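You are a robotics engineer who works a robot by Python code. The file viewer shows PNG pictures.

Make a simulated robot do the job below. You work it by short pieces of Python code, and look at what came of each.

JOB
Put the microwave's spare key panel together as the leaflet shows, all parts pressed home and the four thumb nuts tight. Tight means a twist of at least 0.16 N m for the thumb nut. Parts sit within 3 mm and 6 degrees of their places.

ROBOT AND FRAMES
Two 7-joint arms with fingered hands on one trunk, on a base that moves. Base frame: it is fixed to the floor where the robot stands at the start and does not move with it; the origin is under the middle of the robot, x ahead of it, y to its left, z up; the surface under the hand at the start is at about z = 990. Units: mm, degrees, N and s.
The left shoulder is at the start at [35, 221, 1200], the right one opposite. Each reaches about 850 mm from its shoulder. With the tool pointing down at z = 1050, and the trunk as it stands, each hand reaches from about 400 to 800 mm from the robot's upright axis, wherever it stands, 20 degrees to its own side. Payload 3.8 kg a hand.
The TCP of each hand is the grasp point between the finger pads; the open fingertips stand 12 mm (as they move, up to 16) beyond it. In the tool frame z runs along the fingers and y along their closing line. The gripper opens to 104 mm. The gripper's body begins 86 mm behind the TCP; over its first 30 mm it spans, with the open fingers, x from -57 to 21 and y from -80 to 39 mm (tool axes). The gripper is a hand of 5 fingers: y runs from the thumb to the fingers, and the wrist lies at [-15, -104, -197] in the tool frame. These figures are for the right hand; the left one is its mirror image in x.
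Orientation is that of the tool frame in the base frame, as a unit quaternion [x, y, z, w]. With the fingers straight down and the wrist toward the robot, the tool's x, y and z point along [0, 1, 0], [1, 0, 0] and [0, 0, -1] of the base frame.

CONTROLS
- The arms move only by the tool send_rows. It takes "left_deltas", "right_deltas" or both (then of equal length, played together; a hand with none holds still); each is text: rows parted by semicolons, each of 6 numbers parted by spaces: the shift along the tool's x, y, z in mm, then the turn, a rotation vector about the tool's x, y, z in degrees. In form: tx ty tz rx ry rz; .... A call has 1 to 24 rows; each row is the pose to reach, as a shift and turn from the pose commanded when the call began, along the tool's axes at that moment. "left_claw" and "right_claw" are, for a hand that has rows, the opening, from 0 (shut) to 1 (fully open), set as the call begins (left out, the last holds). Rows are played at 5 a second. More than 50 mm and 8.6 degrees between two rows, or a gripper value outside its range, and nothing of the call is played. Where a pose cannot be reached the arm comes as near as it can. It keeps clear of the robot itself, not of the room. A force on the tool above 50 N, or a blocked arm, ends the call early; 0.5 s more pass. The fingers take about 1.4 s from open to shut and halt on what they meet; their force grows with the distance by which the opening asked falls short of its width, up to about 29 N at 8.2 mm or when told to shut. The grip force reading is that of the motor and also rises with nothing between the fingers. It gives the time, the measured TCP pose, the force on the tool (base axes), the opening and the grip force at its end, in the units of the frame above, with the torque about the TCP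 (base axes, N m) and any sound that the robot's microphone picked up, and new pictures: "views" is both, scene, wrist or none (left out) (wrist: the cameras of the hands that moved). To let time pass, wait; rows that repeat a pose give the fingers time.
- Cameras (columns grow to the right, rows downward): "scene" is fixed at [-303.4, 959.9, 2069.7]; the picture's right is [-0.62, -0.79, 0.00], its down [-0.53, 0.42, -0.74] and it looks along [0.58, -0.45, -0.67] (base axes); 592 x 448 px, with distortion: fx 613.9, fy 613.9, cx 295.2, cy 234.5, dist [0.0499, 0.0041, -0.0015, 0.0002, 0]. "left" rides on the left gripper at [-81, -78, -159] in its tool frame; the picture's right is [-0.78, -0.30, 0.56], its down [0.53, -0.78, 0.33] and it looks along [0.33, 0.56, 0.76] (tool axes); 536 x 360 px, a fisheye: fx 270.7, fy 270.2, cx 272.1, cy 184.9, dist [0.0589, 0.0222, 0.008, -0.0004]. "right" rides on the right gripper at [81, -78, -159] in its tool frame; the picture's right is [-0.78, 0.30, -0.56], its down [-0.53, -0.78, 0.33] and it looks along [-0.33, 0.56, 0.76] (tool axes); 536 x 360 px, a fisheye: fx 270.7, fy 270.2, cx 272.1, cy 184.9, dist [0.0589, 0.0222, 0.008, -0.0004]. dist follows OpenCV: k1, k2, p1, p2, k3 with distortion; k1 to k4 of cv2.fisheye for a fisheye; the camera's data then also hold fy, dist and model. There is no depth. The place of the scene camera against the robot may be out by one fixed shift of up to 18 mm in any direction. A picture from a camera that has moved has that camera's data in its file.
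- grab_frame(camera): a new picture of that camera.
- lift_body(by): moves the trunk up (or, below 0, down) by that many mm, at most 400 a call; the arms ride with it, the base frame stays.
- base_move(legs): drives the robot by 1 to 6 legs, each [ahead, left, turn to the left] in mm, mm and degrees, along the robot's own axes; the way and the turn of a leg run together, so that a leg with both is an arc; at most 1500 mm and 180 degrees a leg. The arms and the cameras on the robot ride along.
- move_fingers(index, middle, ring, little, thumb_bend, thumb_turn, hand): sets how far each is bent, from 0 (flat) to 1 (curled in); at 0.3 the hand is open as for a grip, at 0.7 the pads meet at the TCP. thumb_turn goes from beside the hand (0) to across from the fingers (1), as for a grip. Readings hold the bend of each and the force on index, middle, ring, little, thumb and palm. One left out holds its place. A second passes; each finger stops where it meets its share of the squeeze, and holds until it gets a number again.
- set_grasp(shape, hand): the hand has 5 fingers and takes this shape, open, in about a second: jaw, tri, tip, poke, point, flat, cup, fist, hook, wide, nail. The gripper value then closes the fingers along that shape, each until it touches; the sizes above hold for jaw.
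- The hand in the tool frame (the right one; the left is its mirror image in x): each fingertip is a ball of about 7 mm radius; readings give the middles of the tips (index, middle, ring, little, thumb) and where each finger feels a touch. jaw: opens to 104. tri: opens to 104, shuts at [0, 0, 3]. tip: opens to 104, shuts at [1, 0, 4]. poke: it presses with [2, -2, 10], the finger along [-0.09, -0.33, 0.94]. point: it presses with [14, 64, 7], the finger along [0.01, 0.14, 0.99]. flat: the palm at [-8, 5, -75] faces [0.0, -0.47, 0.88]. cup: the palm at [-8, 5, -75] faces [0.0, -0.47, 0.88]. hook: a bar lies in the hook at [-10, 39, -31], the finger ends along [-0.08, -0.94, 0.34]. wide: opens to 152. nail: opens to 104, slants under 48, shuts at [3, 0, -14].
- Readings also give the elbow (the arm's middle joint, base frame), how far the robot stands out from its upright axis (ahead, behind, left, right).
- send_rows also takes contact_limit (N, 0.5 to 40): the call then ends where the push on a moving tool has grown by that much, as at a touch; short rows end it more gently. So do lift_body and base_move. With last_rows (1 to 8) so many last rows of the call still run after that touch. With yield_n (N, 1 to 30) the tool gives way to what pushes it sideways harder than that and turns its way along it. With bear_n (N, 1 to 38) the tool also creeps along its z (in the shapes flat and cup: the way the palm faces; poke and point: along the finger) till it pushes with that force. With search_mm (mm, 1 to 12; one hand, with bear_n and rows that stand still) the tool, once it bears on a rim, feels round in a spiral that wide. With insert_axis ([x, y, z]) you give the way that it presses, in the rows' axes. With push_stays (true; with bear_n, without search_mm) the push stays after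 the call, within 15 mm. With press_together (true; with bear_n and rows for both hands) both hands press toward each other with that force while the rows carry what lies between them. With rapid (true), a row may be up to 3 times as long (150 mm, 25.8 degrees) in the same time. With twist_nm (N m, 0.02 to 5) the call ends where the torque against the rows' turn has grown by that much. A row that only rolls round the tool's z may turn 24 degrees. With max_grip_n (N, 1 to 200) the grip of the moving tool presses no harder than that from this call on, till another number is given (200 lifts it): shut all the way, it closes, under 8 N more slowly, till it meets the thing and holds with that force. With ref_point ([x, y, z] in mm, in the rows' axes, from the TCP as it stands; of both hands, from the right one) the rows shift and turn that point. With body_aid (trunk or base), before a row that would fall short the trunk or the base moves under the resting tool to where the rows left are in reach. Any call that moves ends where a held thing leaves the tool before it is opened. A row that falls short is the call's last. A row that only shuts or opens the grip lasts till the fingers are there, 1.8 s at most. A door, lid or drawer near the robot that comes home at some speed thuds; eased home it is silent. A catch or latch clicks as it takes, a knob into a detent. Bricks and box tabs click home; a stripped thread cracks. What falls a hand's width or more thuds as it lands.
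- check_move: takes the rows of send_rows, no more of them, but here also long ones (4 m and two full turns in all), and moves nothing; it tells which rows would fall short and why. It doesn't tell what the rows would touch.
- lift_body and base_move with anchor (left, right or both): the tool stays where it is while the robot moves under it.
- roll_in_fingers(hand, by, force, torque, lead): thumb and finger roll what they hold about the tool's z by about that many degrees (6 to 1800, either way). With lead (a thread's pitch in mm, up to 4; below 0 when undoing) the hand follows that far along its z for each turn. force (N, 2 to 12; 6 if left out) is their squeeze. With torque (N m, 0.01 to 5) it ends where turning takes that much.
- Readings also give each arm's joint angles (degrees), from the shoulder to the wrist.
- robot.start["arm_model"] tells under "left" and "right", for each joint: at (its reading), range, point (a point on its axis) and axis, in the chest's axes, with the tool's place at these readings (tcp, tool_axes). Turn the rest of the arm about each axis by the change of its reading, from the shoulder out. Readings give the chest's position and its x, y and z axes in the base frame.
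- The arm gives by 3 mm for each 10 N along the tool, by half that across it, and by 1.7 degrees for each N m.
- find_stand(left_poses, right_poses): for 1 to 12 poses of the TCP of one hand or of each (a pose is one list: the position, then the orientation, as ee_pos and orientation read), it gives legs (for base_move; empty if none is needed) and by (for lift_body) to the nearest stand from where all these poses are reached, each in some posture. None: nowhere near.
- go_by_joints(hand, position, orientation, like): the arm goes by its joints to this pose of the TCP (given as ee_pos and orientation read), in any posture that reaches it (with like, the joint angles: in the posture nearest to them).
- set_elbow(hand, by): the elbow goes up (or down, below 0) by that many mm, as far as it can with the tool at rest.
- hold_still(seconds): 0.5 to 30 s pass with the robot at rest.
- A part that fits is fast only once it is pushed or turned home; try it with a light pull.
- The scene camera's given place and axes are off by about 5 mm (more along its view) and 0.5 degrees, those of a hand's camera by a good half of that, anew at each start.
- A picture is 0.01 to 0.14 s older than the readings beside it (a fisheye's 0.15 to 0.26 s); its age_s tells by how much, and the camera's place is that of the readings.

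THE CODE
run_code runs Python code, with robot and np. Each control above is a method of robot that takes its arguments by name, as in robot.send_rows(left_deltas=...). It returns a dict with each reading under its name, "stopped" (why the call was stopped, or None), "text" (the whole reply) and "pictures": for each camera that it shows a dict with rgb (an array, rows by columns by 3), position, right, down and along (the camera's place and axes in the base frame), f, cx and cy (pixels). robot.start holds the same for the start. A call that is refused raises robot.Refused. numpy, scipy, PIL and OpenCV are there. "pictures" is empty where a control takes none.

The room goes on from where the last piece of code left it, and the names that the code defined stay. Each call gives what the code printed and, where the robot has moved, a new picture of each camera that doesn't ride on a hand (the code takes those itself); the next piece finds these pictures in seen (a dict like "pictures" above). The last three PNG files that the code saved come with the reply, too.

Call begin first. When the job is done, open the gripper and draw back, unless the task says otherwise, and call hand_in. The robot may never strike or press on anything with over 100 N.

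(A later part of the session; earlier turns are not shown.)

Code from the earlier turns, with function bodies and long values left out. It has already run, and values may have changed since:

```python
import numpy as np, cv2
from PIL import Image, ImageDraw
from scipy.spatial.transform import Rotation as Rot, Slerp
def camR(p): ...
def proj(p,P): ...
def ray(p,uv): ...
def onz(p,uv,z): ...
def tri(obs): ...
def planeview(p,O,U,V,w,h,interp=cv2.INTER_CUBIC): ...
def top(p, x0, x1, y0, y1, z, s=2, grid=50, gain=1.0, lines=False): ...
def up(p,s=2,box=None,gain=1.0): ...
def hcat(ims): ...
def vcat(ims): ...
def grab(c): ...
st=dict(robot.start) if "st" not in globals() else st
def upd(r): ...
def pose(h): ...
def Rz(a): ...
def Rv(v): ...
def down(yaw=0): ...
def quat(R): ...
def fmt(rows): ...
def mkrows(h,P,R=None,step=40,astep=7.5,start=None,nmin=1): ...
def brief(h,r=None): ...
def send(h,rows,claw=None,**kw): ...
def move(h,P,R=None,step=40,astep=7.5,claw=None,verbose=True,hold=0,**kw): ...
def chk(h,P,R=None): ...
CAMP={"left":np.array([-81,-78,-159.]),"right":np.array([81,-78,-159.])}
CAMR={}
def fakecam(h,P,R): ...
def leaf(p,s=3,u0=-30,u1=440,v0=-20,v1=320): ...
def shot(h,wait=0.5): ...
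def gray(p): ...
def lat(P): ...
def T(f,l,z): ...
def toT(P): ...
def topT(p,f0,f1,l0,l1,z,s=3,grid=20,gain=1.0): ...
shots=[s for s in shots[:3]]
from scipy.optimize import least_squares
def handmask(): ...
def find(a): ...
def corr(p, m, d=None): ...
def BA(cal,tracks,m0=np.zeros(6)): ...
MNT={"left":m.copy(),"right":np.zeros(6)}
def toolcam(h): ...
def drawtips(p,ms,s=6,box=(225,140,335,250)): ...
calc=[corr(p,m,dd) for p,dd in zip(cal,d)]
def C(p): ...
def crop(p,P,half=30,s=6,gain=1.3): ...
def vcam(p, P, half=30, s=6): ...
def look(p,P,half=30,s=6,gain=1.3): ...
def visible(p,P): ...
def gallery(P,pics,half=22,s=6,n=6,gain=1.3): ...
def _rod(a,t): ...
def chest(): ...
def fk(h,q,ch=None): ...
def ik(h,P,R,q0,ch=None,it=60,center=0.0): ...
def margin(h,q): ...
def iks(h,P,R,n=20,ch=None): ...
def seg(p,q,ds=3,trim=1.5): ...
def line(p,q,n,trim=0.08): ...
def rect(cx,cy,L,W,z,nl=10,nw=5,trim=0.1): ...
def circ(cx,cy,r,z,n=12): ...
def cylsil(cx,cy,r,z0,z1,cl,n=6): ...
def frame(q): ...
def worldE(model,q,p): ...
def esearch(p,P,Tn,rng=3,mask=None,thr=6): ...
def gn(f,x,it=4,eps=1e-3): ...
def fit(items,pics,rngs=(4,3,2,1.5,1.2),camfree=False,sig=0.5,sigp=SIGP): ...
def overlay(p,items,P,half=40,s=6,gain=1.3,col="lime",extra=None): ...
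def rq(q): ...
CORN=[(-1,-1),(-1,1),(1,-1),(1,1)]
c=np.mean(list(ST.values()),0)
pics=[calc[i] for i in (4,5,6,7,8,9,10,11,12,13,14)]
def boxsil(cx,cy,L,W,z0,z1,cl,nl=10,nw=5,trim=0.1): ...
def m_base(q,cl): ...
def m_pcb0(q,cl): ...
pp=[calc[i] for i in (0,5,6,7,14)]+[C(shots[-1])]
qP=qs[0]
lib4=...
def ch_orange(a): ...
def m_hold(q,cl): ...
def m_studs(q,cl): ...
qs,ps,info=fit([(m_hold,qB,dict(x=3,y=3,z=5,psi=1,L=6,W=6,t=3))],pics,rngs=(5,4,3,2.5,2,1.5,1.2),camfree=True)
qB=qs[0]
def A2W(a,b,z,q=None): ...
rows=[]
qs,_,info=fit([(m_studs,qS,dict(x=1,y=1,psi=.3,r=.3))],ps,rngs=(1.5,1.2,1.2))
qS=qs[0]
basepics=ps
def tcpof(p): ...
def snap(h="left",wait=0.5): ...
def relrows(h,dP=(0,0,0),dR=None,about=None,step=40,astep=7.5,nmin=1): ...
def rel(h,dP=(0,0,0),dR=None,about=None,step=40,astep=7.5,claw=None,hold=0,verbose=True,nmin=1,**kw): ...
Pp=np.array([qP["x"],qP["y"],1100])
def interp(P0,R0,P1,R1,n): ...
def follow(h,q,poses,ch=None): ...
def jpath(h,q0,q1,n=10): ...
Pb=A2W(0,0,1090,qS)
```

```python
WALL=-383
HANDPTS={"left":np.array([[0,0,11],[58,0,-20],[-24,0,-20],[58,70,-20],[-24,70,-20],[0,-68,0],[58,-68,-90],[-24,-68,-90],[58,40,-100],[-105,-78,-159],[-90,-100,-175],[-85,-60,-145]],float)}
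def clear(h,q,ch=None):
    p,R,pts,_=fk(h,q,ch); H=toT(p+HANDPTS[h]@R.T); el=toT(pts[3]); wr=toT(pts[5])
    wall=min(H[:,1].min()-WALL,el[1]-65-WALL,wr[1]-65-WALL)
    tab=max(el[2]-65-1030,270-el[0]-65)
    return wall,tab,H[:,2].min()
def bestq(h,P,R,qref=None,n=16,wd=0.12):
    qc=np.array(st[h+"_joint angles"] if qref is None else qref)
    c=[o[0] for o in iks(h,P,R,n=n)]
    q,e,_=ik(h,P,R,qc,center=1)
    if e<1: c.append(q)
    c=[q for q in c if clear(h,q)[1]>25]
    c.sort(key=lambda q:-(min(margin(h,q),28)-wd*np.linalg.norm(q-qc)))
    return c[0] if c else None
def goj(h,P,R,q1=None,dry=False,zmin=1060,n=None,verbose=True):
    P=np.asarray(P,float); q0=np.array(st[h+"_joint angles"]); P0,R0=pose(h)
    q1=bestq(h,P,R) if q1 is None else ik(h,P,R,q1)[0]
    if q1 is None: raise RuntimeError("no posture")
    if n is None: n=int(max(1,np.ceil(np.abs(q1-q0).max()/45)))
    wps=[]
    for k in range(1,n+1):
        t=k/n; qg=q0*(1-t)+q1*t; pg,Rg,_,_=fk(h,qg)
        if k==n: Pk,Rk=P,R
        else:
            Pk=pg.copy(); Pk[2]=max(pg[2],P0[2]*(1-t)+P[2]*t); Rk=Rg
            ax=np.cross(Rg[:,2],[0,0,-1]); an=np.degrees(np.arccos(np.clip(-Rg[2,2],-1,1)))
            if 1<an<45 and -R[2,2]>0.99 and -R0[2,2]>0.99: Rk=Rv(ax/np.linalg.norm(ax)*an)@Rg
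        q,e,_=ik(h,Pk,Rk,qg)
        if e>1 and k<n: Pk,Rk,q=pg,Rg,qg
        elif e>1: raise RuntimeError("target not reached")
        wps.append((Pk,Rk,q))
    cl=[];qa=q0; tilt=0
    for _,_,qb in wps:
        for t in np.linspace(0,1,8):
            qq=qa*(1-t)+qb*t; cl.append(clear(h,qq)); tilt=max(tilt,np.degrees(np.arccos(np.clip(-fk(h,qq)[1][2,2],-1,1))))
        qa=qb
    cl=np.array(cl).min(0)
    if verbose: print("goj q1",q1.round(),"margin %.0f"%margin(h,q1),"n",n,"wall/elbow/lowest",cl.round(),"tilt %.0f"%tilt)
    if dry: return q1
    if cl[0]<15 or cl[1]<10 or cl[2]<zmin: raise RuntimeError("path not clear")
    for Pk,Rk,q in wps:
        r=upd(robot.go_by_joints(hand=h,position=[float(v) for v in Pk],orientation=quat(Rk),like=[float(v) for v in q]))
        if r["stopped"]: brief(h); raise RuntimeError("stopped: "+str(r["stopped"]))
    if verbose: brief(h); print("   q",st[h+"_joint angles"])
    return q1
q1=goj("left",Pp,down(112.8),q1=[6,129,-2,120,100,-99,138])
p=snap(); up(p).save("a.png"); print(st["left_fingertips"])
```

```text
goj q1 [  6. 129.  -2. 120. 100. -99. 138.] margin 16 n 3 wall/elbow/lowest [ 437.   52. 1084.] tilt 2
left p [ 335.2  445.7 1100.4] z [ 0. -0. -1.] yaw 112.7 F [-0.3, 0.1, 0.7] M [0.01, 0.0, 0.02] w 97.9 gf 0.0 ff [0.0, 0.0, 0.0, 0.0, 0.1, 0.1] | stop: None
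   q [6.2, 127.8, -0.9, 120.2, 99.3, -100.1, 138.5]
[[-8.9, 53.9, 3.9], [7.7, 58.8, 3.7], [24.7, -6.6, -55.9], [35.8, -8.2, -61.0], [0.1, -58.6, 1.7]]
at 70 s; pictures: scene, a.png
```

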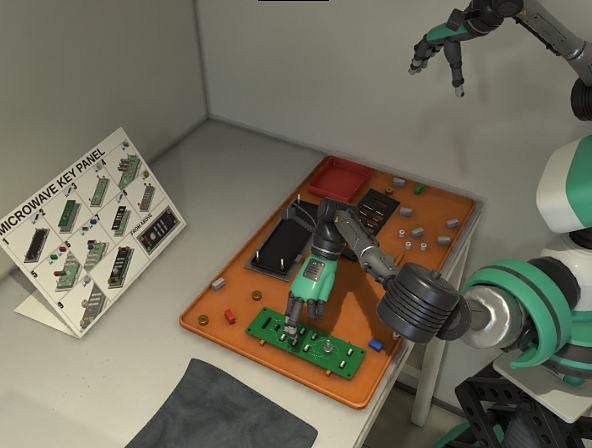

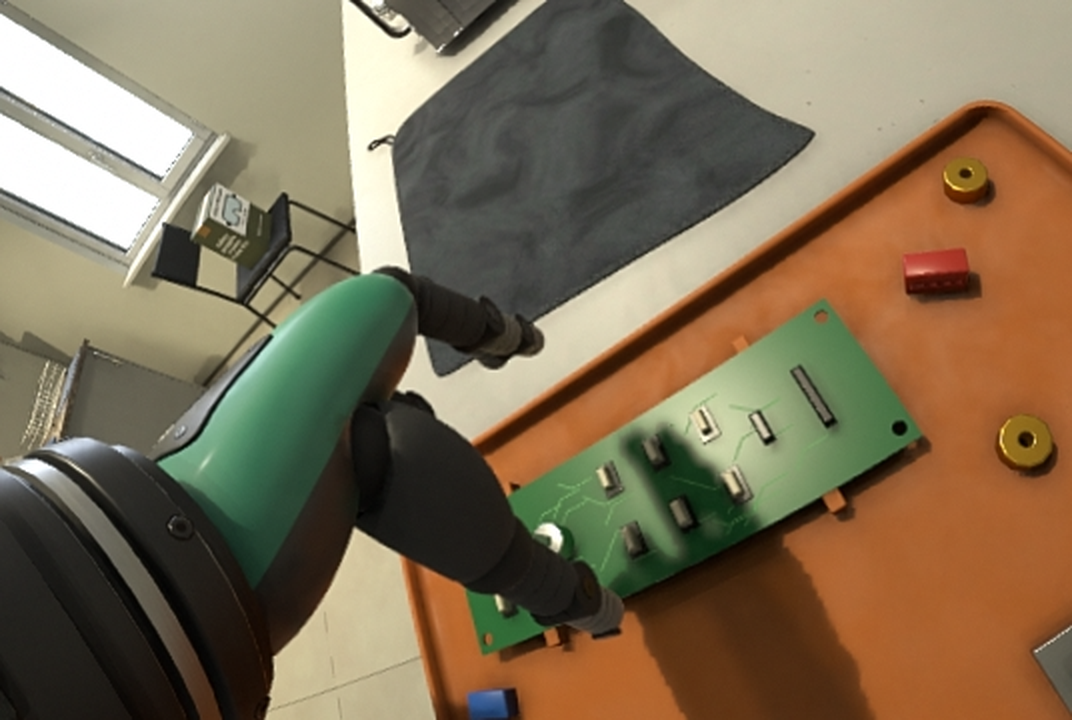

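```python
def mkmask(p):
    m=np.ones((360,536),np.uint8)
    cv2.fillPoly(m,[np.array([(0,210),(75,210),(130,160),(165,128),(200,125),(222,150),(222,200),(245,240),(235,285),(190,275),(145,335),(145,360),(0,360)])],0)
    c=corr(toolcam("left"),MNT["left"]); uv=proj(c,p["tips"])
    for k,(b,wb) in enumerate([((200,150),20),((195,165),18),((190,185),16),((185,200),16),((205,235),40)]):
        t=uv[k]; rt=7/np.linalg.norm(p["tips"][k]-c["position"])*270+3
        for s in np.linspace(0,1,20):
            x=np.array(b)*(1-s)+t*s; rr=wb*(1-s)+rt*s+(6*np.sin(np.pi*s) if k in(0,4) else 0); cv2.circle(m,(int(round(x[0])),int(round(x[1]))),int(round(rr)),0,-1)
    return m
_snap0=snap
def snap(h="left",wait=0.5):
    p=_snap0(h,wait)
    if h=="left": p["mask"]=mkmask(p)
    return p
p["mask"]=mkmask(p)
qs,_,info=fit([(m_pcb0,qP,dict(x=3,y=3,z=3,psi=1))],[p]); print(rq(qs[0]),rq(qP),info["med"],info["inl"])
pcbpics=pp+[p]
move("left",[qP["x"],qP["y"],1050],down(112.8),claw=0.94)
p2=snap(); pcbpics.append(p2); print(st["left_fingertips"])
qs,_,info=fit([(m_pcb0,qP,dict(x=3,y=3,z=3,psi=1))],[p2]); print(rq(qs[0]),info["med"],info["inl"])
qs,pcbpics,info=fit([(m_pcb0,qP,dict(x=3,y=3,z=3,psi=1))],pcbpics,camfree=True); qP=qs[0]; print(rq(qP),info)
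def ortho(p,q,a0,a1,b0,b1,z,s=5,gain=1.3,grid=10):
    o,R=frame(q); a=planeview(p,o+R@np.array([a0,b1,z]),R[:,0]/s,-R[:,1]/s,int((a1-a0)*s),int((b1-b0)*s))
    im=Image.fromarray((255*(a/255.)**(1/gain)).astype(np.uint8)); d=ImageDraw.Draw(im)
    if grid:
        for x in np.arange(np.ceil(a0/grid)*grid,a1,grid):
            d.text(((x-a0)*s-6,2),"%.0f"%x,fill="cyan")
            for y in np.arange(np.ceil(b0/grid)*grid,b1,grid): d.rectangle([(x-a0)*s-.5,(b1-y)*s-.5,(x-a0)*s+.5,(b1-y)*s+.5],fill="red")
        for y in np.arange(np.ceil(b0/grid)*grid,b1,grid): d.text((2,(b1-y)*s-5),"%.0f"%y,fill="cyan")
    return im
vcat([ortho(pcbpics[i],qP,-135,135,-45,45,0,s=5.5) for i in (3,7)]).save("a.png")
mk=p2["rgb"].copy(); mk[p2["mask"]==0,2]=160; Image.fromarray(mk).save("b.png")
```

```text
{'x': 333.68, 'y': 445.14, 'z': 1008.75, 'psi': 112.77, 'L': 256.06, 'W': 82.07, 'A': 241.84, 'B': 66.09, 'r': 3.19, 't': 1.62} {'x': 334.68, 'y': 447.3, 'z': 1009.19, 'psi': 112.78, 'L': 256.06, 'W': 82.07, 'A': 241.84, 'B': 66.09, 'r': 3.19, 't': 1.62} 0.15 114
left p [ 333.6  448.5 1048.1] z [ 0.  0. -1.] yaw 113.1 F [0.3, -0.3, -0.3] M [0.01, 0.02, 0.01] w 97.4 gf 0.0 ff [0.0, 0.0, 0.1, 0.0, 0.0, 0.1] | stop: None
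[[-8.6, 51.7, 5.2], [9.4, 55.3, 4.1], [24.7, -6.6, -55.9], [35.8, -8.2, -61.0], [0.1, -56.9, 1.5]]
{'x': 332.98, 'y': 445.21, 'z': 1009.33, 'psi': 112.72, 'L': 256.06, 'W': 82.07, 'A': 241.84, 'B': 66.09, 'r': 3.19, 't': 1.62} 0.14 112
{'x': 334.21, 'y': 446.68, 'z': 1009.17, 'psi': 112.76, 'L': 256.06, 'W': 82.07, 'A': 241.84, 'B': 66.09, 'r': 3.19, 't': 1.62} {'n': 764, 'inl': 724, 'med': 0.12, 'sd': {'0x': 0.32, '0y': 0.31, '0z': 0.32, '0psi': 0.03}, 'cam': array([[-0.28, -0.27, -0.11, -0.01,  0.01,  0.01],
       [-0.52, -0.41, -0.13, -0.01,  0.01,  0.  ],
       [-0.58, -0.47, -0.21, -0.01,  0.02,  0.01],
       [-0.66,  0.21, -0.17,  0.01,  0.01, -0.01],
       [ 0.32, -0.77,  0.42,  0.  , -0.01,  0.01],
       [ 0.12, -1.11, -0.17, -0.03,  0.  , -0.04],
       [ 0.52,  1.46,  0.44,  0.01,  0.  , -0.01],
       [ 1.11,  1.42, -0.09,  0.02, -0.03,  0.  ]])}
at 74 s; pictures: scene, a.png, b.png
```

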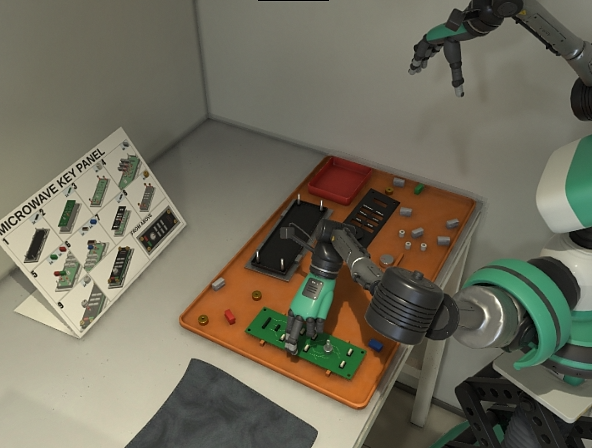

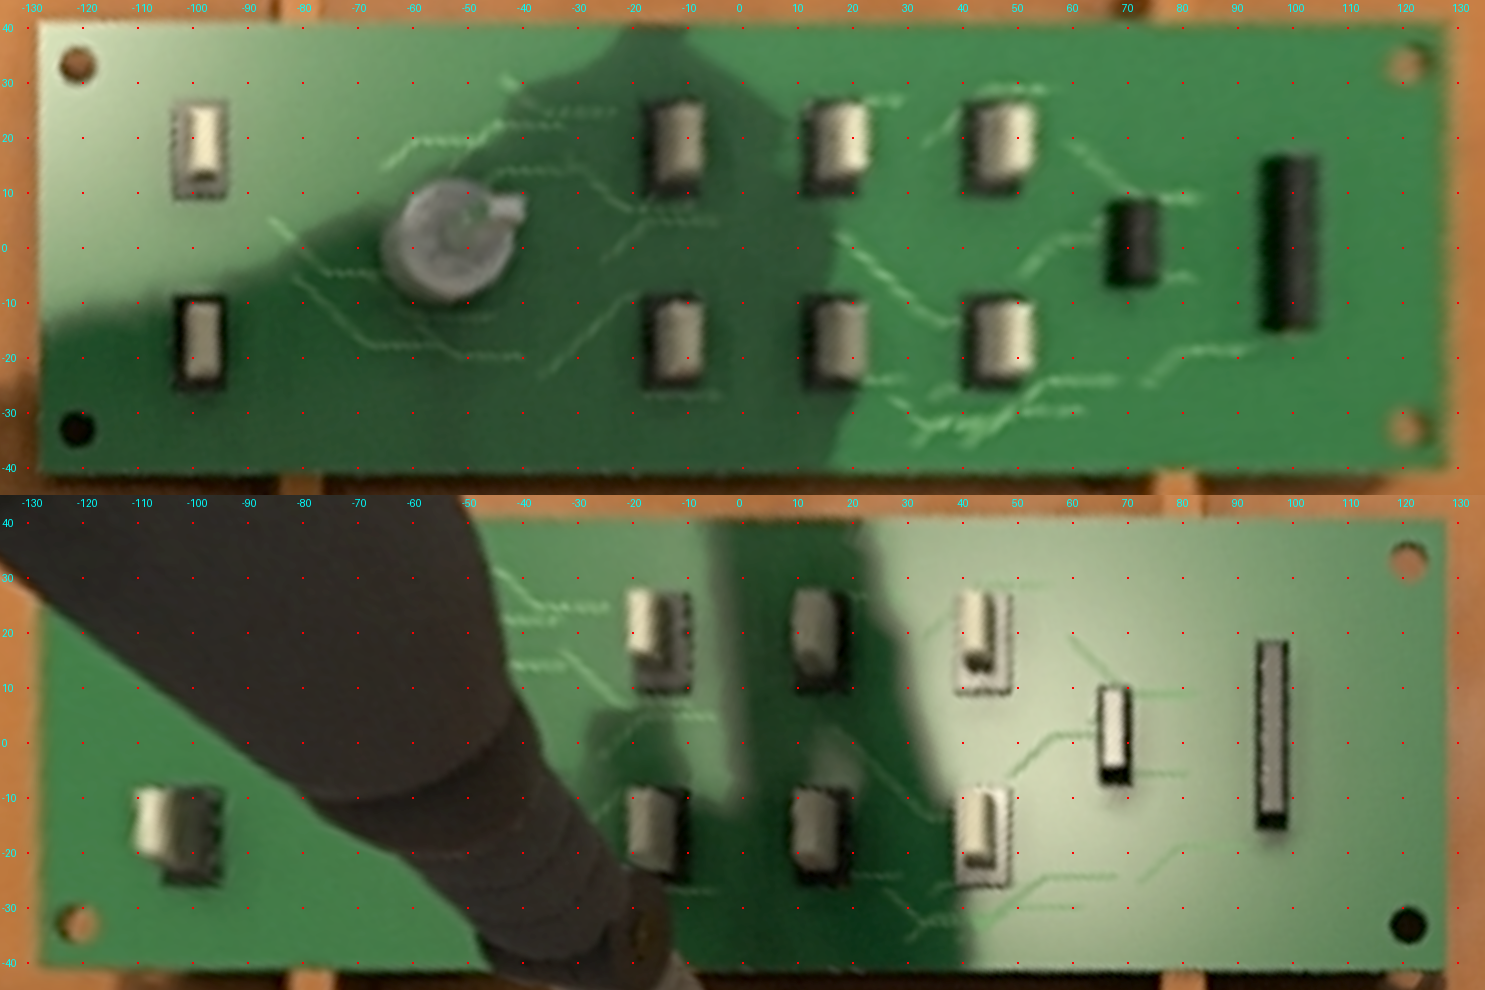

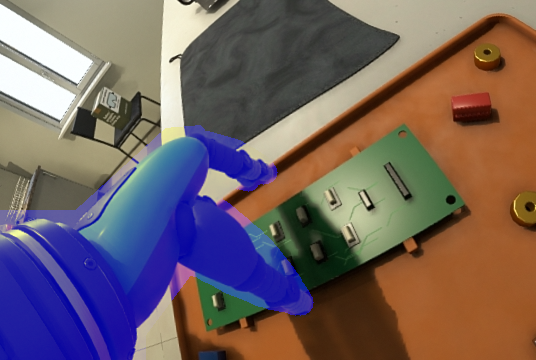

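```python
dt=np.array([-1.65,-0.27,0]); MNT["left"]=MNT["left"]+np.r_[CAMR["left"]@dt,0,0,0]; print(MNT["left"])
def shiftpic(p,dt):
    q=dict(p); q["position"]=p["position"]+camR(p).T@CAMR["left"]@dt; return q
sh=down(20)@dt
for q in (qB,qS): q["x"]+=sh[0]; q["y"]+=sh[1]
basepics=[dict(p,position=p["position"]+sh) for p in basepics]
calc=[shiftpic(p,dt) for p in calc]
qP["x"],qP["y"]=335.0,445.6
for c in (0.85,0.79,0.74,0.94):
    send("left",[[0]*6],claw=c); upd(robot.hold_still(seconds=0.5)); print(c,st["left_gripper_width"],[st["left_fingertips"][i] for i in (0,1,4)])
p=snap(); qs,_,info=fit([(m_pcb0,qP,dict(x=3,y=3,z=3,psi=1))],[p]); print(rq(qs[0]),tcpof(p)[0],p["P"])
```

```text
[ 5.47  3.38 -5.78  0.03 -0.27 -0.03]
0.85 87.2 [[-7.7, 51.6, 3.9], [9.3, 51.4, 3.2], [-0.8, -52.0, 2.0]]
0.79 81.2 [[-7.0, 48.0, 5.1], [9.3, 47.5, 3.2], [0.7, -49.4, 2.7]]
0.74 78.8 [[-9.4, 46.4, 4.2], [8.8, 45.6, 3.9], [-0.4, -45.7, 2.8]]
0.94 94.5 [[-8.9, 55.8, 4.1], [8.9, 55.8, 4.1], [0.7, -55.4, 1.8]]
{'x': 334.5, 'y': 445.63, 'z': 1009.26, 'psi': 112.73, 'L': 256.06, 'W': 82.07, 'A': 241.84, 'B': 66.09, 'r': 3.19, 't': 1.62} [ 334.45  448.53 1048.55] [ 333.8  448.6 1048.3]
at 80 s; pictures: scene
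```

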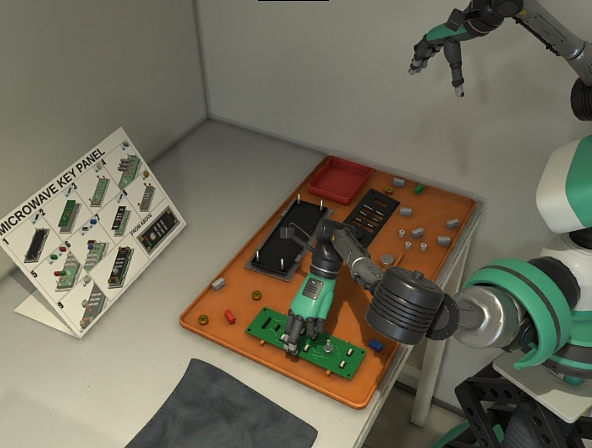

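```python
Pc,Rc=tcpof(p); tgt=A2W(-3,0,1022,qs[0])
rel("left",tgt-Pc,step=15)
p=snap(); qs,_,info=fit([(m_pcb0,qP,dict(x=3,y=3,z=3,psi=1))],[p]); Pc,Rc=tcpof(p); o,Rq=frame(qs[0]); print(rq(qs[0]),"tcp in pcb",Rq.T@(Pc-o))
r=rel("left",[0,0,-22],step=1.5,contact_limit=2.5); print(r["text"])
p=snap(); qs,_,info=fit([(m_pcb0,qP,dict(x=3,y=3,z=3,psi=1))],[p]); Pc,Rc=tcpof(p); o,Rq=frame(qs[0]); print(rq(qs[0]),"tcp in pcb",Rq.T@(Pc-o),Pc,st["left_mean force"])
up(p).save("a.png")
```

```text
left p [ 333.7  445.3 1021. ] z [ 0.  0. -1.] yaw 113.1 F [-0.6, 0.2, 0.4] M [-0.01, 0.01, 0.0] w 94.5 gf 0.1 ff [0.0, 0.0, 0.0, 0.0, 0.1, 0.0] | stop: None
{'x': 335.7, 'y': 446.15, 'z': 1008.94, 'psi': 112.83, 'L': 256.06, 'W': 82.07, 'A': 241.84, 'B': 66.09, 'r': 3.19, 't': 1.62} tcp in pcb [-1.62 -0.57 12.48]
left p [ 332.2  443.2 1006.8] z [ 0.  0. -1.] yaw 113.1 F [0.5, 0.3, 0.3] M [0.07, 0.03, 0.0] w 94.7 gf 0.1 ff [0.0, 1.2, 0.0, 0.0, 0.1, 0.0] | stop: stopped in row 13 (left hand): the force on the tool changed by as much as was asked; the commanded pose now lies on the row's line, as far along as the tool got
time_s: 84.6
left_ee_pos: [332.2, 443.2, 1006.8]
left_orientation: [-0.2, 0.98, 0.002, 0.001]
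left_contact_force: [0.5, 0.3, 0.3]
left_moment: [0.07, 0.03, 0.0]
left_gripper_width: 94.7
left_gripper_force: 0.1
left_shape: tri
left_bend: [0.32, 0.33, 0.95, 0.96, 0.35, 0.98]
left_finger forces: [0.0, 1.2, 0.0, 0.0, 0.1, 0.0]
left_fingertips: [[-8.9, 55.8, 4.1], [8.9, 55.8, 4.1], [24.7, -6.5, -55.4], [37.0, -8.3, -62.0], [0.7, -55.4, 1.8]]
left_touch: [-, [11.6, 57.6, 12.9], -, -, -]
left_joint angles: [-5.9, 124.3, -2.8, 123.7, 91.4, -91.3, 148.7]
left_elbow: [94.8, 460.0, 1357.2]
right_ee_pos: [392.9, 71.2, 1475.8]
right_orientation: [0.707, 0.708, 0.0, 0.0]
right_contact_force: [0.4, -0.2, 0.1]
right_moment: [0.02, -0.02, 0.06]
right_gripper_width: 103.7
right_gripper_force: 0.1
right_shape: jaw
right_bend: [0.3, 0.3, 0.3, 0.3, 0.3, 0.97]
right_finger forces: [0.0, 0.1, 0.1, 0.0, 0.0, 0.0]
right_fingertips: [[5.5, 57.9, 3.3], [-10.7, 59.2, 4.1], [-27.6, 59.8, -0.5], [-43.2, 57.0, -19.2], [0.8, -59.3, 2.1]]
right_joint angles: [156.6, -5.9, -90.2, 40.6, -71.5, 106.6, -130.8]
right_elbow: [173.5, -159.6, 1454.4]
left joints allow a turn about the tool's z of: [100.0, -60.0]
trunk travel left (down, up): [-277.0, 180.0]
robot x, y, heading: [0.0, -0.3, 0.1]
stands out: [470.0, 337.0, 542.0, 308.0]
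chest position: [-5.0, -0.0, 1205.3]
chest axes: [[0.9963, 0.0, -0.0861], [0.0, 1.0, 0.0], [0.0861, 0.0, 0.9963]]
stopped in row 13 (left hand): the force on the tool changed by as much as was asked; the commanded pose now lies on the row's line, as far along as the tool got
{'x': 335.0, 'y': 446.11, 'z': 1009.37, 'psi': 112.74, 'L': 256.06, 'W': 82.07, 'A': 241.84, 'B': 66.09, 'r': 3.19, 't': 1.62} tcp in pcb [-3.58 -1.16 -2.12] [ 332.14  443.65 1007.25] [-0.36, 0.03, 1.21]
at 85 s; pictures: scene, a.png
```

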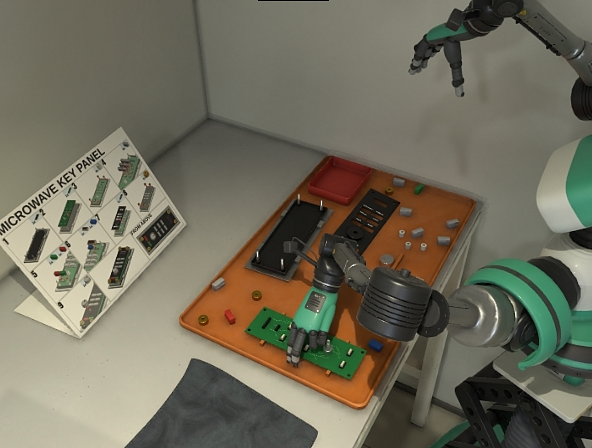

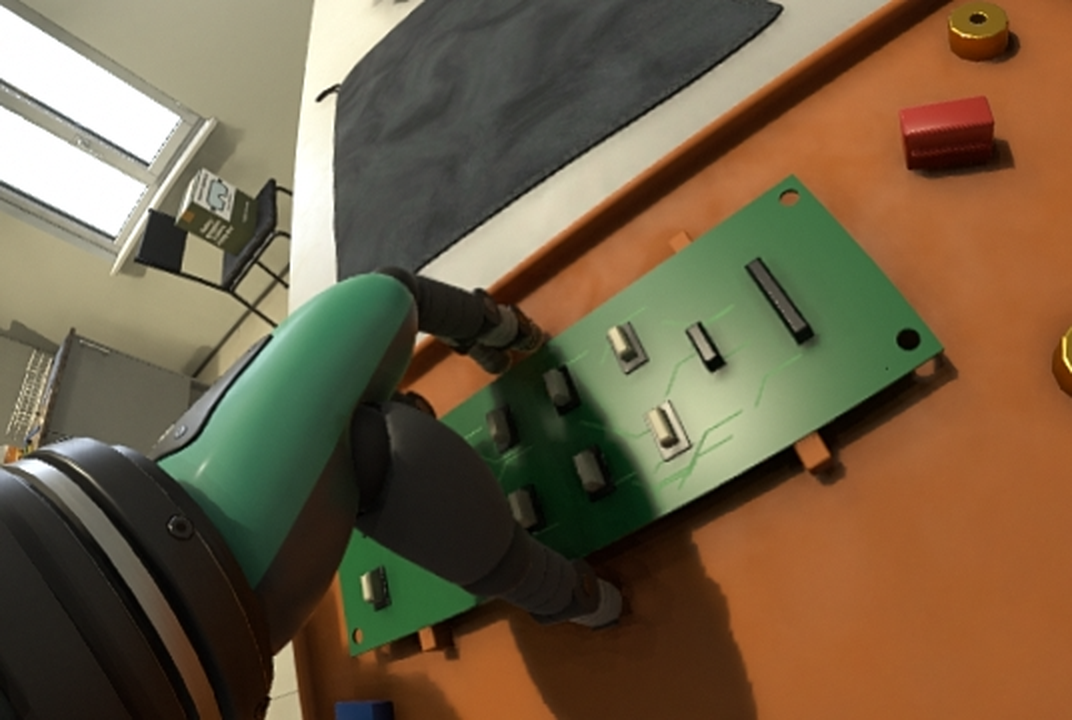

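```python
def fingers(h="left"):
    print("   w",st[h+"_gripper_width"],"ff",st[h+"_finger forces"],"tips",[st[h+"_fingertips"][i] for i in (0,1,4)],"touch",st.get(h+"_touch"),"meanF",st.get(h+"_mean force"))
def upd(r):
    for k in ("left_touch","right_touch","left_mean force","right_mean force","sound"):
        if "time_s" in r: st.pop(k,None)
    for k,v in r.items():
        if k!="pictures": st[k]=v
    snd=[l for l in r["text"].split("\n") if "sound" in l.lower() or "heard" in l.lower() or "microphone" in l.lower()]
    if snd: print("   SOUND:",snd)
    return r
rel("left",np.array([0,0,2.5])+Rq@np.array([0,1.0,0]))
r=send("left",[[0]*6]*3,claw=0.6,max_grip_n=12); brief("left"); fingers()
upd(robot.hold_still(seconds=0.5)); fingers()
rel("left",[0,0,20],step=4)
p=snap(); fingers()
def inhand(p,q):
    Pc,Rc=tcpof(p); o,Rq=frame(q); return Rc.T@(o-Pc),Rc.T@Rq
q=dict(qP,z=qP["z"]+20)
qs,_,info=fit([(m_pcb0,q,dict(x=3,y=3,z=3,psi=2,rx=3,ry=3))],[p],rngs=(6,5,4,3,2,1.5,1.2)); print(rq(qs[0]),info); print(inhand(p,qs[0]))
overlay(p,[(m_pcb0,qs[0])],frame(qs[0])[0],150,3.5).save("a.png")
```

```text
left p [ 331.9  443.7 1009.1] z [ 0.  0. -1.] yaw 113.1 F [-0.3, -0.1, 0.1] M [-0.04, 0.04, -0.01] w 94.8 gf 0.1 ff [0.0, 0.0, 0.1, 0.0, 0.0, 0.0] | stop: None
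left p [ 332.   443.7 1008.7] z [ 0.  0. -1.] yaw 113.1 F [-0.3, 0.2, -0.9] M [0.01, -0.01, -0.01] w 71.1 gf 12.3 ff [8.1, 2.2, 0.0, 0.0, 10.8, 0.0] | stop: None
   w 71.1 ff [8.1, 2.2, 0.0, 0.0, 10.8, 0.0] tips [[-8.9, 44.4, 4.9], [8.9, 39.1, 4.2], [-0.2, -42.9, 3.2]] touch [[-10.1, 43.7, -9.6], [8.3, 44.3, -8.9], None, None, [-0.1, -37.8, 1.4]] meanF [0.26, -0.02, -0.02]
   w 69.8 ff [8.2, 2.7, 0.0, 0.0, 10.9, 0.0] tips [[-9.0, 43.9, 4.0], [9.5, 38.1, 4.3], [-0.2, -42.9, 3.2]] touch [[-7.8, 42.4, -10.2], [8.8, 43.4, -10.2], None, None, [0.1, -38.2, 1.6]] meanF [0.35, -0.45, -0.09]
left p [ 330.5  445.  1028.9] z [ 0.  0. -1.] yaw 113.1 F [-0.7, 0.6, -1.7] M [0.02, 0.01, -0.04] w 70.6 gf 11.5 ff [9.4, 1.6, 0.1, 0.0, 11.1, 0.0] | stop: None
   w 70.7 ff [9.3, 1.2, 0.0, 0.0, 10.8, 0.1] tips [[-9.0, 43.9, 4.0], [9.5, 38.1, 4.3], [-1.2, -42.8, 2.9]] touch [[-9.2, 43.2, -8.8], [7.7, 42.2, -9.9], None, None, [-1.4, -37.9, 1.5]] meanF [0.01, -0.17, -0.86]
{'x': 334.41, 'y': 448.65, 'z': 1034.62, 'psi': 111.26, 'L': 256.06, 'W': 82.07, 'A': 241.84, 'B': 66.09, 'r': 3.19, 't': 1.62, 'rx': 6.66, 'ry': 5.8} {'n': 103, 'inl': 97, 'med': 0.13, 'sd': {'0x': 0.19, '0y': 0.15, '0z': 0.17, '0psi': 0.07, '0rx': 0.34, '0ry': 0.4}, 'cam': array([], shape=(0, 6), dtype=float64)}
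(array([-4.86,  2.2 , -5.53]), array([[-1.  , -0.04, -0.05],
       [-0.03,  0.99, -0.15],
       [ 0.05, -0.15, -0.99]]))
at 90 s; pictures: scene, a.png
```

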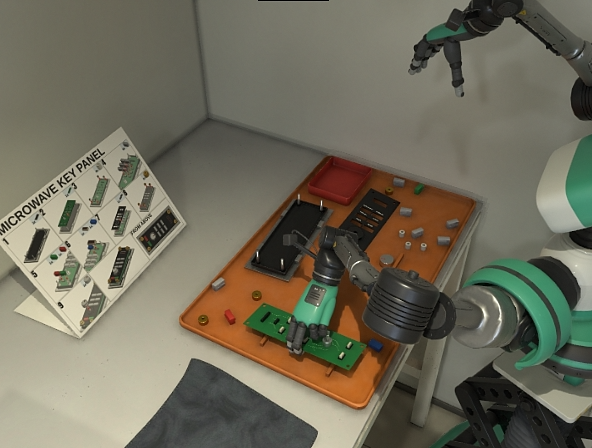

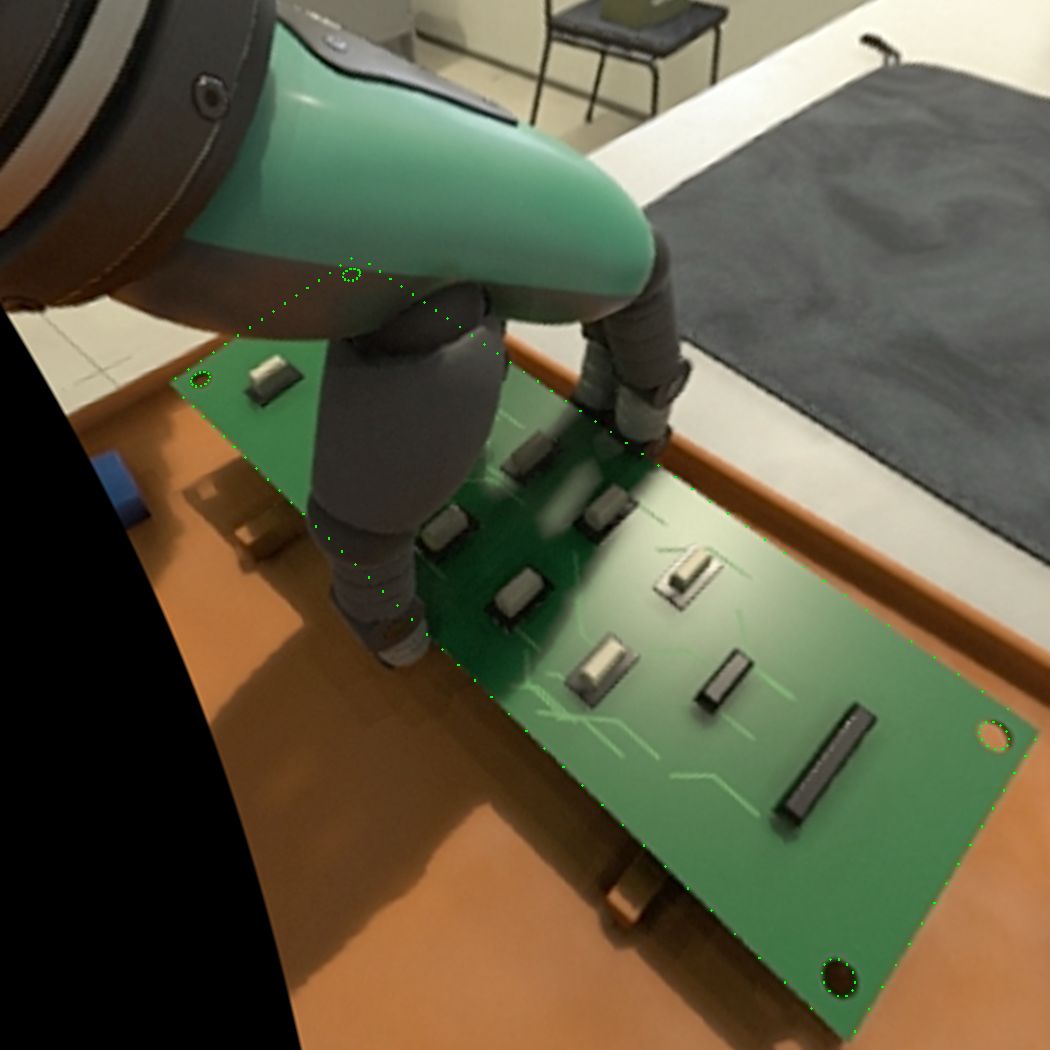

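```python
pH=p; qH=qs[0]
def m_sw(q,cl):
    E=[]
    for a in (q["a0"],q["a1"],q["a1"]+q["da"],q["a1"]+2*q["da"]):
        for b in (q["kb"],-q["kb"]):
            E.append(rect(a,b,q["pw"],q["pl"],q["ph"],3,4,0.2))
    return np.vstack(E)
def m_stem(q,cl):
    E=[]
    for a in (q["a0"],q["a1"],q["a1"]+q["da"],q["a1"]+2*q["da"]):
        for b in (q["kb"],-q["kb"]):
            E.append(rect(a,b,q["sw"],q["sl"],q["sh"],2,4,0.25))
    return np.vstack(E)
def m_hdr(q,cl):
    return np.vstack([boxsil(q["h1"],0,q["hw"],q["h1l"],0,q["hh"],cl,2,4,0.25),boxsil(q["h2"],0,q["hw"],q["h2l"],0,q["hh"],cl,2,8,0.2)])
qP.update(a0=-99,a1=-14,da=29,kb=17.5,pw=10,pl=17,ph=1.5,sw=5,sl=12,sh=8,h1=67.5,h2=96.3,hw=6,h1l=15,h2l=32,hh=5)
qP0=dict(qP,x=334.21,y=446.68,z=1009.17)
qs,_,info=fit([(m_sw,qP0,dict(a0=1,a1=1,da=.5,kb=1,pw=1,pl=1,ph=1)),(m_stem,qP0,dict(sw=1,sl=1,sh=2)),(m_hdr,qP0,dict(h1=1,h2=1,hw=1,h1l=1,h2l=1,hh=2))],pcbpics,rngs=(2,1.5,1.2,1.2))
print(rq(qs[0]),info["med"],info["sd"]); qP0=qs[0]
its=[(m_sw,qP0),(m_stem,qP0),(m_hdr,qP0)]
def L2W(q,a,b,z):
    o,R=frame(q); return o+R@np.array([a,b,z],float)
vcat([hcat([overlay(pcbpics[i],its,L2W(qP0,55,0,0),50,7) for i in (1,7)]),hcat([look(pcbpics[i],L2W(qP0,-55,0,10),25,7) for i in (0,3,6)]+[look(pH,L2W(qH,44,-17,4),25,7)])]).save("a.png")
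```

```text
{'x': 334.21, 'y': 446.68, 'z': 1009.17, 'psi': 112.76, 'L': 256.06, 'W': 82.07, 'A': 241.84, 'B': 66.09, 'r': 3.19, 't': 1.62, 'a0': -98.94, 'a1': -14.0, 'da': 28.96, 'kb': 17.4, 'pw': 10.23, 'pl': 18.12, 'ph': 0.96, 'sw': 3.82, 'sl': 11.07, 'sh': 9.42, 'h1': 67.93, 'h2': 96.01, 'hw': 5.67, 'h1l': 15.25, 'h2l': 31.45, 'hh': 6.28} 0.23 {'0a0': 0.08, '0a1': 0.04, '0da': 0.03, '0kb': 0.03, '0pw': 0.07, '0pl': 0.08, '0ph': 0.1, '1sw': 0.07, '1sl': 0.1, '1sh': 0.09, '2h1': 0.08, '2h2': 0.06, '2hw': 0.1, '2h1l': 0.22, '2h2l': 0.23, '2hh': 0.23}
at 90 s; pictures: a.png
```

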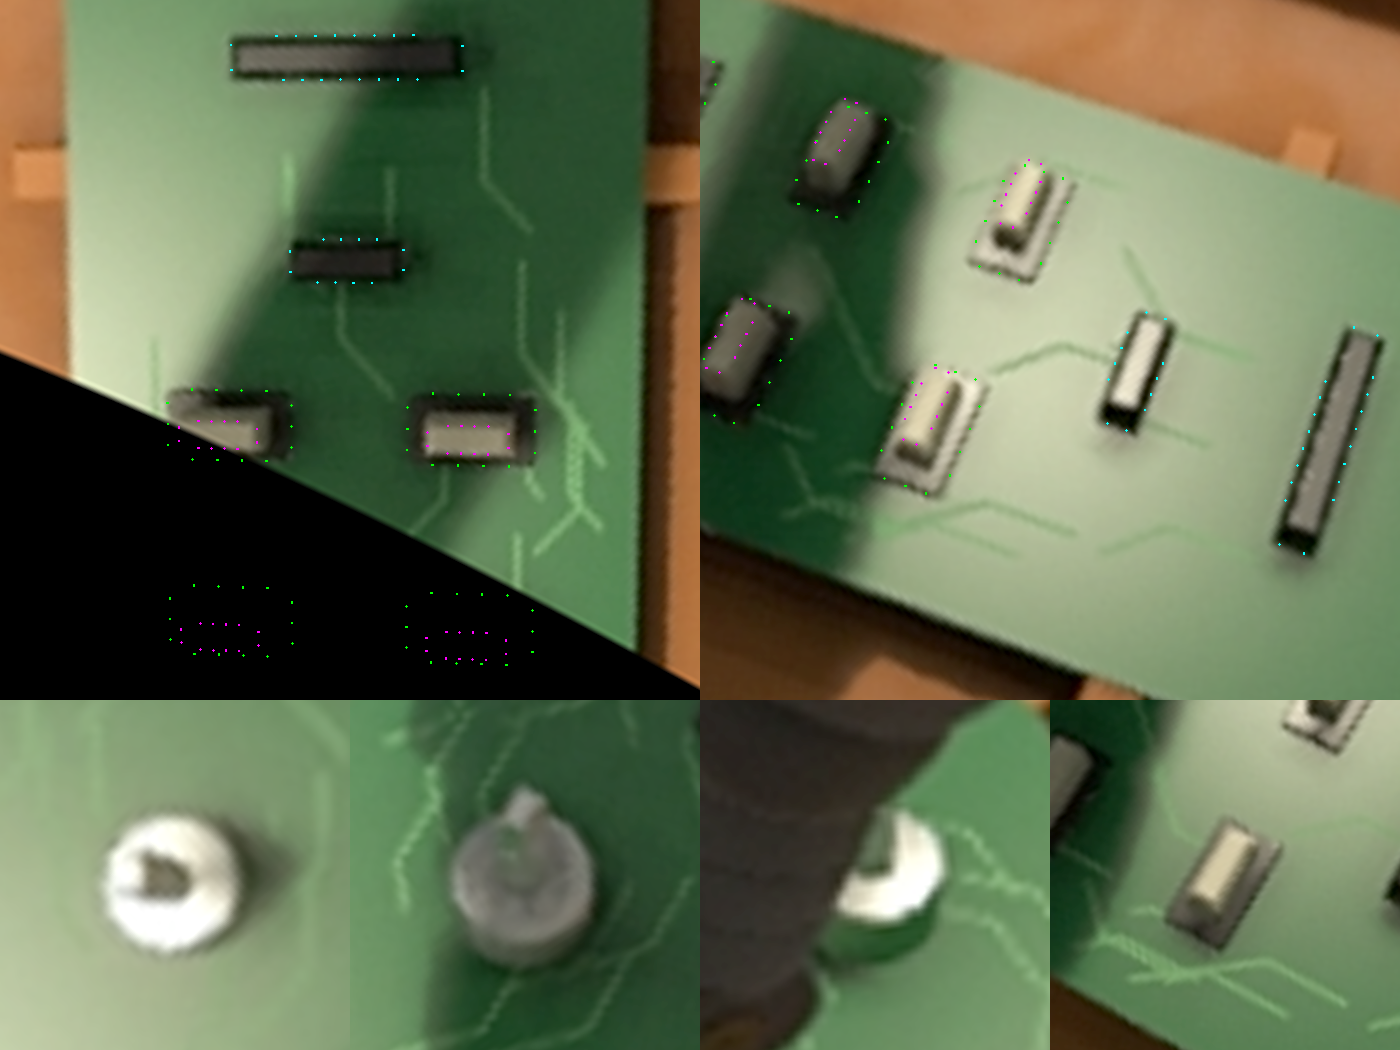

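```python
PCBM=dict(L=256,W=82,A=242,B=66,r=3.2,t=1.6,a0=-99,a1=-14,da=29,kb=17.5,pw=10.2,pl=18.1,ph=1.0,sw=3.9,sl=11.1,sh=9.4,h1=68,h2=96,hw=5.7,h1l=15.3,h2l=31.5,hh=6.2)
def m_pcb(q,cl): return np.vstack([m_pcb0(q,cl),m_sw(q,cl),m_hdr(q,cl)])
def mkq(base,o,R):
    q=dict(base); q["x"],q["y"],q["z"]=map(float,o)
    z=R[:,2]; ax=np.cross([0,0,1],z); n=np.linalg.norm(ax); rv=ax/n*np.degrees(np.arctan2(n,z[2])) if n>1e-9 else np.zeros(3)
    Rr=Rv(rv).T@R; q["rx"],q["ry"]=float(rv[0]),float(rv[1]); q["psi"]=float(np.degrees(np.arctan2(Rr[1,0],Rr[0,0]))+90)
    return q
def pq(q): return {k:round(q.get(k,0),2) for k in ("x","y","z","psi","rx","ry")}
def heldq(p,base,ih):
    Pc,Rc=tcpof(p); return mkq(base,Pc+Rc@ih[0],Rc@ih[1])
def fitheld(p,model,base,ih,free=None,rngs=(3,2,1.5,1.2)):
    q=heldq(p,base,ih); qs,_,info=fit([(model,q,free or dict(x=2,y=2,z=2,psi=2,rx=2,ry=2))],[p],rngs=rngs)
    return qs[0],inhand(p,qs[0]),info
def pih(ih): return ih[0].round(2),np.degrees(Rot.from_matrix(ih[1]@np.diag([-1,1,-1])).as_rotvec()).round(2)
ih=inhand(pH,qH); q,ih,info=fitheld(pH,m_pcb,PCBM,ih); print(pih(ih),info["sd"],info["inl"],info["n"])
rel("left",[0,0,75],step=15)
p=snap(); q,ih,info=fitheld(p,m_pcb,PCBM,ih); print(pih(ih),info["inl"],info["n"]); fingers()
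def toolfor(ih,o,R): 
    Rt=R@ih[1].T; return np.asarray(o)-Rt@ih[0],Rt
Pt,Rt=toolfor(ih,A2W(0,0,1092,qS),Rz(qS["psi"]-90)); print(Pt,Rt[:,2])
for q_,mg,el in iks("left",Pt,Rt,n=24): print(q_.round(),round(mg),toT(el).round())
```

```text
(array([-4.76,  2.13, -5.6 ]), array([-8.35,  2.8 ,  1.98])) {'0x': 0.05, '0y': 0.06, '0z': 0.11, '0psi': 0.04, '0rx': 0.2, '0ry': 0.15} 176 200
left p [ 331.4  445.2 1105.2] z [ 0.  0. -1.] yaw 113.1 F [0.0, -1.3, -0.5] M [-0.02, 0.01, 0.0] w 68.7 gf 12.6 ff [9.3, 1.5, 0.0, 0.1, 10.9, 0.0] | stop: None
(array([-4.45,  2.27, -5.46]), array([-8.18,  2.96,  2.43])) 179 198
   w 68.9 ff [9.2, 1.5, 0.0, 0.0, 10.9, 0.0] tips [[-9.0, 43.9, 4.0], [9.5, 38.1, 4.3], [0.4, -42.6, 2.9]] touch [[-8.7, 42.8, -9.0], [8.1, 44.3, -9.5], None, None, [0.4, -38.3, 0.9]] meanF [-0.34, -0.1, -0.75]
[ 616.76  265.14 1086.72] [-0.1  -0.11 -0.99]
[ 109.   45.  -96.   80. -106.   82. -114.] 33 [ 393.  278. 1256.]
[ 90.  43. -66.  80.  58. -93.  61.] 22 [ 401.  267. 1192.]
[  72.   32.  -36.   80.   35. -105.   50.] 10 [ 399.  225. 1126.]
[  65.   -9.   15.   80.  -28. -107.   11.] 8 [ 347.   53. 1080.]
[-52. 139.  56.  80.  90. -69.  68.] 8 [ 377.  268. 1316.]
[ -52.  140.   55.   80.  -89.   69. -112.] 7 [ 376.  267. 1318.]
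[  64.   -6.   12.   80.  155.  108. -167.] 5 [ 351.   64. 1077.]
at 92 s; pictures: scene
```

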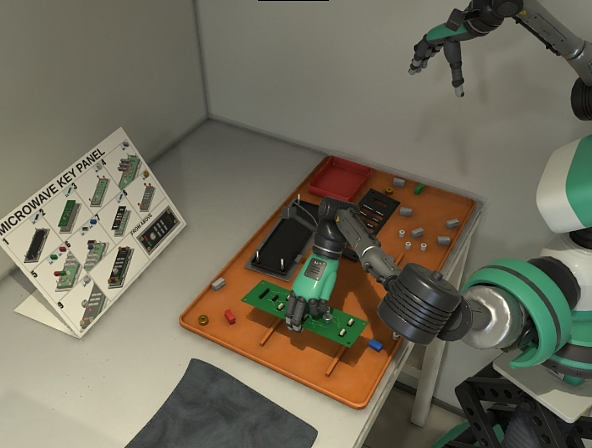

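```python
q1=goj("left",Pt+[0,0,10],Rt,q1=[100,45,-82,80,70,-87,65],n=5,zmin=1070)
p=snap(); q,ih,info=fitheld(p,m_pcb,PCBM,ih); print(pih(ih),info["inl"],info["n"],pq(q)); fingers()
up(p).save("a.png")
```

```text
goj q1 [102.  45. -83.  79.  68. -88.  63.] margin 27 n 5 wall/elbow/lowest [ 285.   89. 1067.] tilt 34
Traceback (most recent call last):
  File "code31", line 2, in <module>
    q1=goj("left",Pt+[0,0,10],Rt,q1=[100,45,-82,80,70,-87,65],n=5,zmin=1070)
  File "code24", line 42, in goj
    if cl[0]<15 or cl[1]<10 or cl[2]<zmin: raise RuntimeError("path not clear")
                                           ^^^^^^^^^^^^^^^^^^^^^^^^^^^^^^^^^^^^
RuntimeError: path not clear
at 92 s; pictures: none, as the robot has not moved
```

```python
def plan(h,P,R,q1,q0=None,start=None,N=24,mode="cart",turn=0):
    q0=np.array(st[h+"_joint angles"]) if q0 is None else q0; P0,R0=pose(h) if start is None else start
    if turn:
        rv=Rot.from_matrix(R@R0.T).as_rotvec(); an=np.linalg.norm(rv); rv=rv*(an-2*np.pi)/an
        ps=[(P0+(P-P0)*t,Rot.from_rotvec(rv*t).as_matrix()@R0) for t in np.linspace(0,1,N+1)[1:]]
    else: ps=interp(P0,R0,P,R,N)
    q=q0.copy(); out=[]
    for k,(Pk,Rk) in enumerate(ps):
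        seed=q+(q1-q)/(N-k)
        if mode=="cart":
            q,e,_=ik(h,Pk,Rk,seed,it=25)
            if e>2: Pk,Rk=fk(h,q)[:2]
        else:
            q=seed
            if k<N-1: Pk,Rk=fk(h,q)[:2]
        out.append((Pk,Rk,q.copy()))
    # thin out
    wps=[]; qa=q0; k=0
    while k<N:
        best=k
        for j in range(k+1,N):
            mid=(k-1+j)/2; pm,Rm,_,_=fk(h,(qa+out[j][2])/2); i0=max(int(np.floor(mid)),0); i1=int(np.ceil(mid))
            pr=(out[i0][0]+out[i1][0])/2
            if np.abs(out[j][2]-qa).max()>55 or abs(pm[2]-pr[2])>10 or np.linalg.norm(pm-pr)>35 or np.degrees(np.arccos(np.clip(Rm[:,2]@out[i1][1][:,2],-1,1)))>6: break
            best=j
        wps.append(out[best]); qa=out[best][2]; k=best+1
    cl=[];qa=q0; tilt=0; jump=0
    for _,_,qb in wps:
        jump=max(jump,np.abs(qb-qa).max())
        for t in np.linspace(0,1,8):
            qq=qa*(1-t)+qb*t; cl.append(clear(h,qq)); tilt=max(tilt,np.degrees(np.arccos(np.clip(-fk(h,qq)[1][2,2],-1,1))))
        qa=qb
    return wps,np.array(cl).min(0),tilt,jump
def goj(h,P,R,q1=None,dry=False,zmin=1060,verbose=True,mode="cart",maxtilt=None,turn=0,wallmin=15):
    P=np.asarray(P,float)
    if q1 is None: q1=bestq(h,P,R)
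    else:
        q1,e,_=ik(h,P,R,q1)
        if e>1: raise RuntimeError("target not reached")
    if q1 is None: raise RuntimeError("no posture")
    wps,cl,tilt,jump=plan(h,P,R,q1,mode=mode,turn=turn)
    if verbose or dry: print("goj q1",q1.round(),"margin %.0f"%margin(h,q1),"n",len(wps),"wall/elbow/lowest",cl.round(),"tilt %.0f jump %.0f"%(tilt,jump))
    if dry: return wps
    t0=max(np.degrees(np.arccos(np.clip(-x[2,2],-1,1))) for x in (R,pose(h)[1]))
    if cl[0]<wallmin or cl[1]<10 or cl[2]<zmin or tilt>(t0+10 if maxtilt is None else maxtilt) or jump>70: print(cl,tilt,jump); raise RuntimeError("path not clear")
    for Pk,Rk,q in wps:
        r=upd(robot.go_by_joints(hand=h,position=[float(v) for v in Pk],orientation=quat(Rk),like=[float(v) for v in q]))
        if r["stopped"]: brief(h); raise RuntimeError("stopped: "+str(r["stopped"]))
    if verbose: brief(h); print("   q",st[h+"_joint angles"])
    return q1
w=goj("left",Pt+[0,0,10],Rt,q1=[100,45,-82,80,70,-87,65],dry=True)
for a in w: print(toT(a[0]).round(),a[2].round())
```

```text
goj q1 [102.  45. -83.  79.  68. -88.  63.] margin 27 n 4 wall/elbow/lowest [271.  16. 985.] tilt 21 jump 112
[ 631.   63. 1098.] [-30. 144.  29.  94. 101. -65.  86.]
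[ 655.   28. 1097.] [-37. 145.  35.  86. 102. -63.  74.]
[ 663.   17. 1097.] [  75.   36.  -41.   83.   40. -106.   56.]
[ 671.    5. 1097.] [102.  45. -83.  79.  68. -88.  63.]
at 92 s; pictures: none, as the robot has not moved
```

```python
def singular(R,Pn=(450,430,1105),qs=None):
    qs=np.array(st["left_joint angles"]) if qs is None else qs
    def mk(x,q1=0): return np.array([q1,90,x[0]-q1,*x[1:]])
    def f(x):
        p,Rr,_,_=fk("left",mk(x)); return np.r_[(p-Pn)*[.02,.02,1],200*Rot.from_matrix(R@Rr.T).as_rotvec()]
    x=least_squares(f,np.array([20,105,*( [85,-80,45] if qs[5]<0 else [-95,80,-135])],float)).x
    return x,mk
x,mk=singular(Rt); 
for q1_ in (-20,30,80): 
    p_,R_,pts,_=fk("left",mk(x,q1_)); print(mk(x,q1_).round(),p_,R_[:,2],pts[3])
Ps=fk("left",mk(x,0))[0]
w=goj("left",Ps,Rt,q1=mk(x,-15),dry=True)
for a in w: print(toT(a[0]).round(),a[2].round())
w2,cl,tilt,jump=plan("left",Pt+[0,0,10],Rt,np.array([102,45,-83,79,68,-88,63.]),q0=mk(x,90),start=(Ps,Rt)); print(cl,tilt,jump)
for a in w2: print(toT(a[0]).round(),a[2].round())
```

```text
[-20.  90.  44. 112.  76. -88.  51.] [ 438.26  433.76 1105.  ] [-0.1  -0.11 -0.99] [  62.74  513.13 1211.79]
[ 30.  90.  -6. 112.  76. -88.  51.] [ 438.26  433.76 1104.99] [-0.1  -0.11 -0.99] [  62.73  513.13 1211.78]
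[ 80.  90. -56. 112.  76. -88.  51.] [ 438.26  433.76 1104.98] [-0.1  -0.11 -0.99] [  62.73  513.13 1211.77]
goj q1 [-15.  90.  39. 112.  76. -88.  51.] margin 27 n 2 wall/elbow/lowest [ 496.  117. 1090.] tilt 9 jump 52
[ 537.  250. 1105.] [ 22.  97.  -1. 120.  73. -99.  86.]
[ 572.  230. 1105.] [-15.  90.  39. 112.  76. -88.  51.]
[ 285.46  114.32 1082.93] 11.453453722656239 44.94311852008559
[ 671.    5. 1097.] [102.  45. -83.  79.  68. -87.  64.]
at 92 s; pictures: none, as the robot has not moved
```

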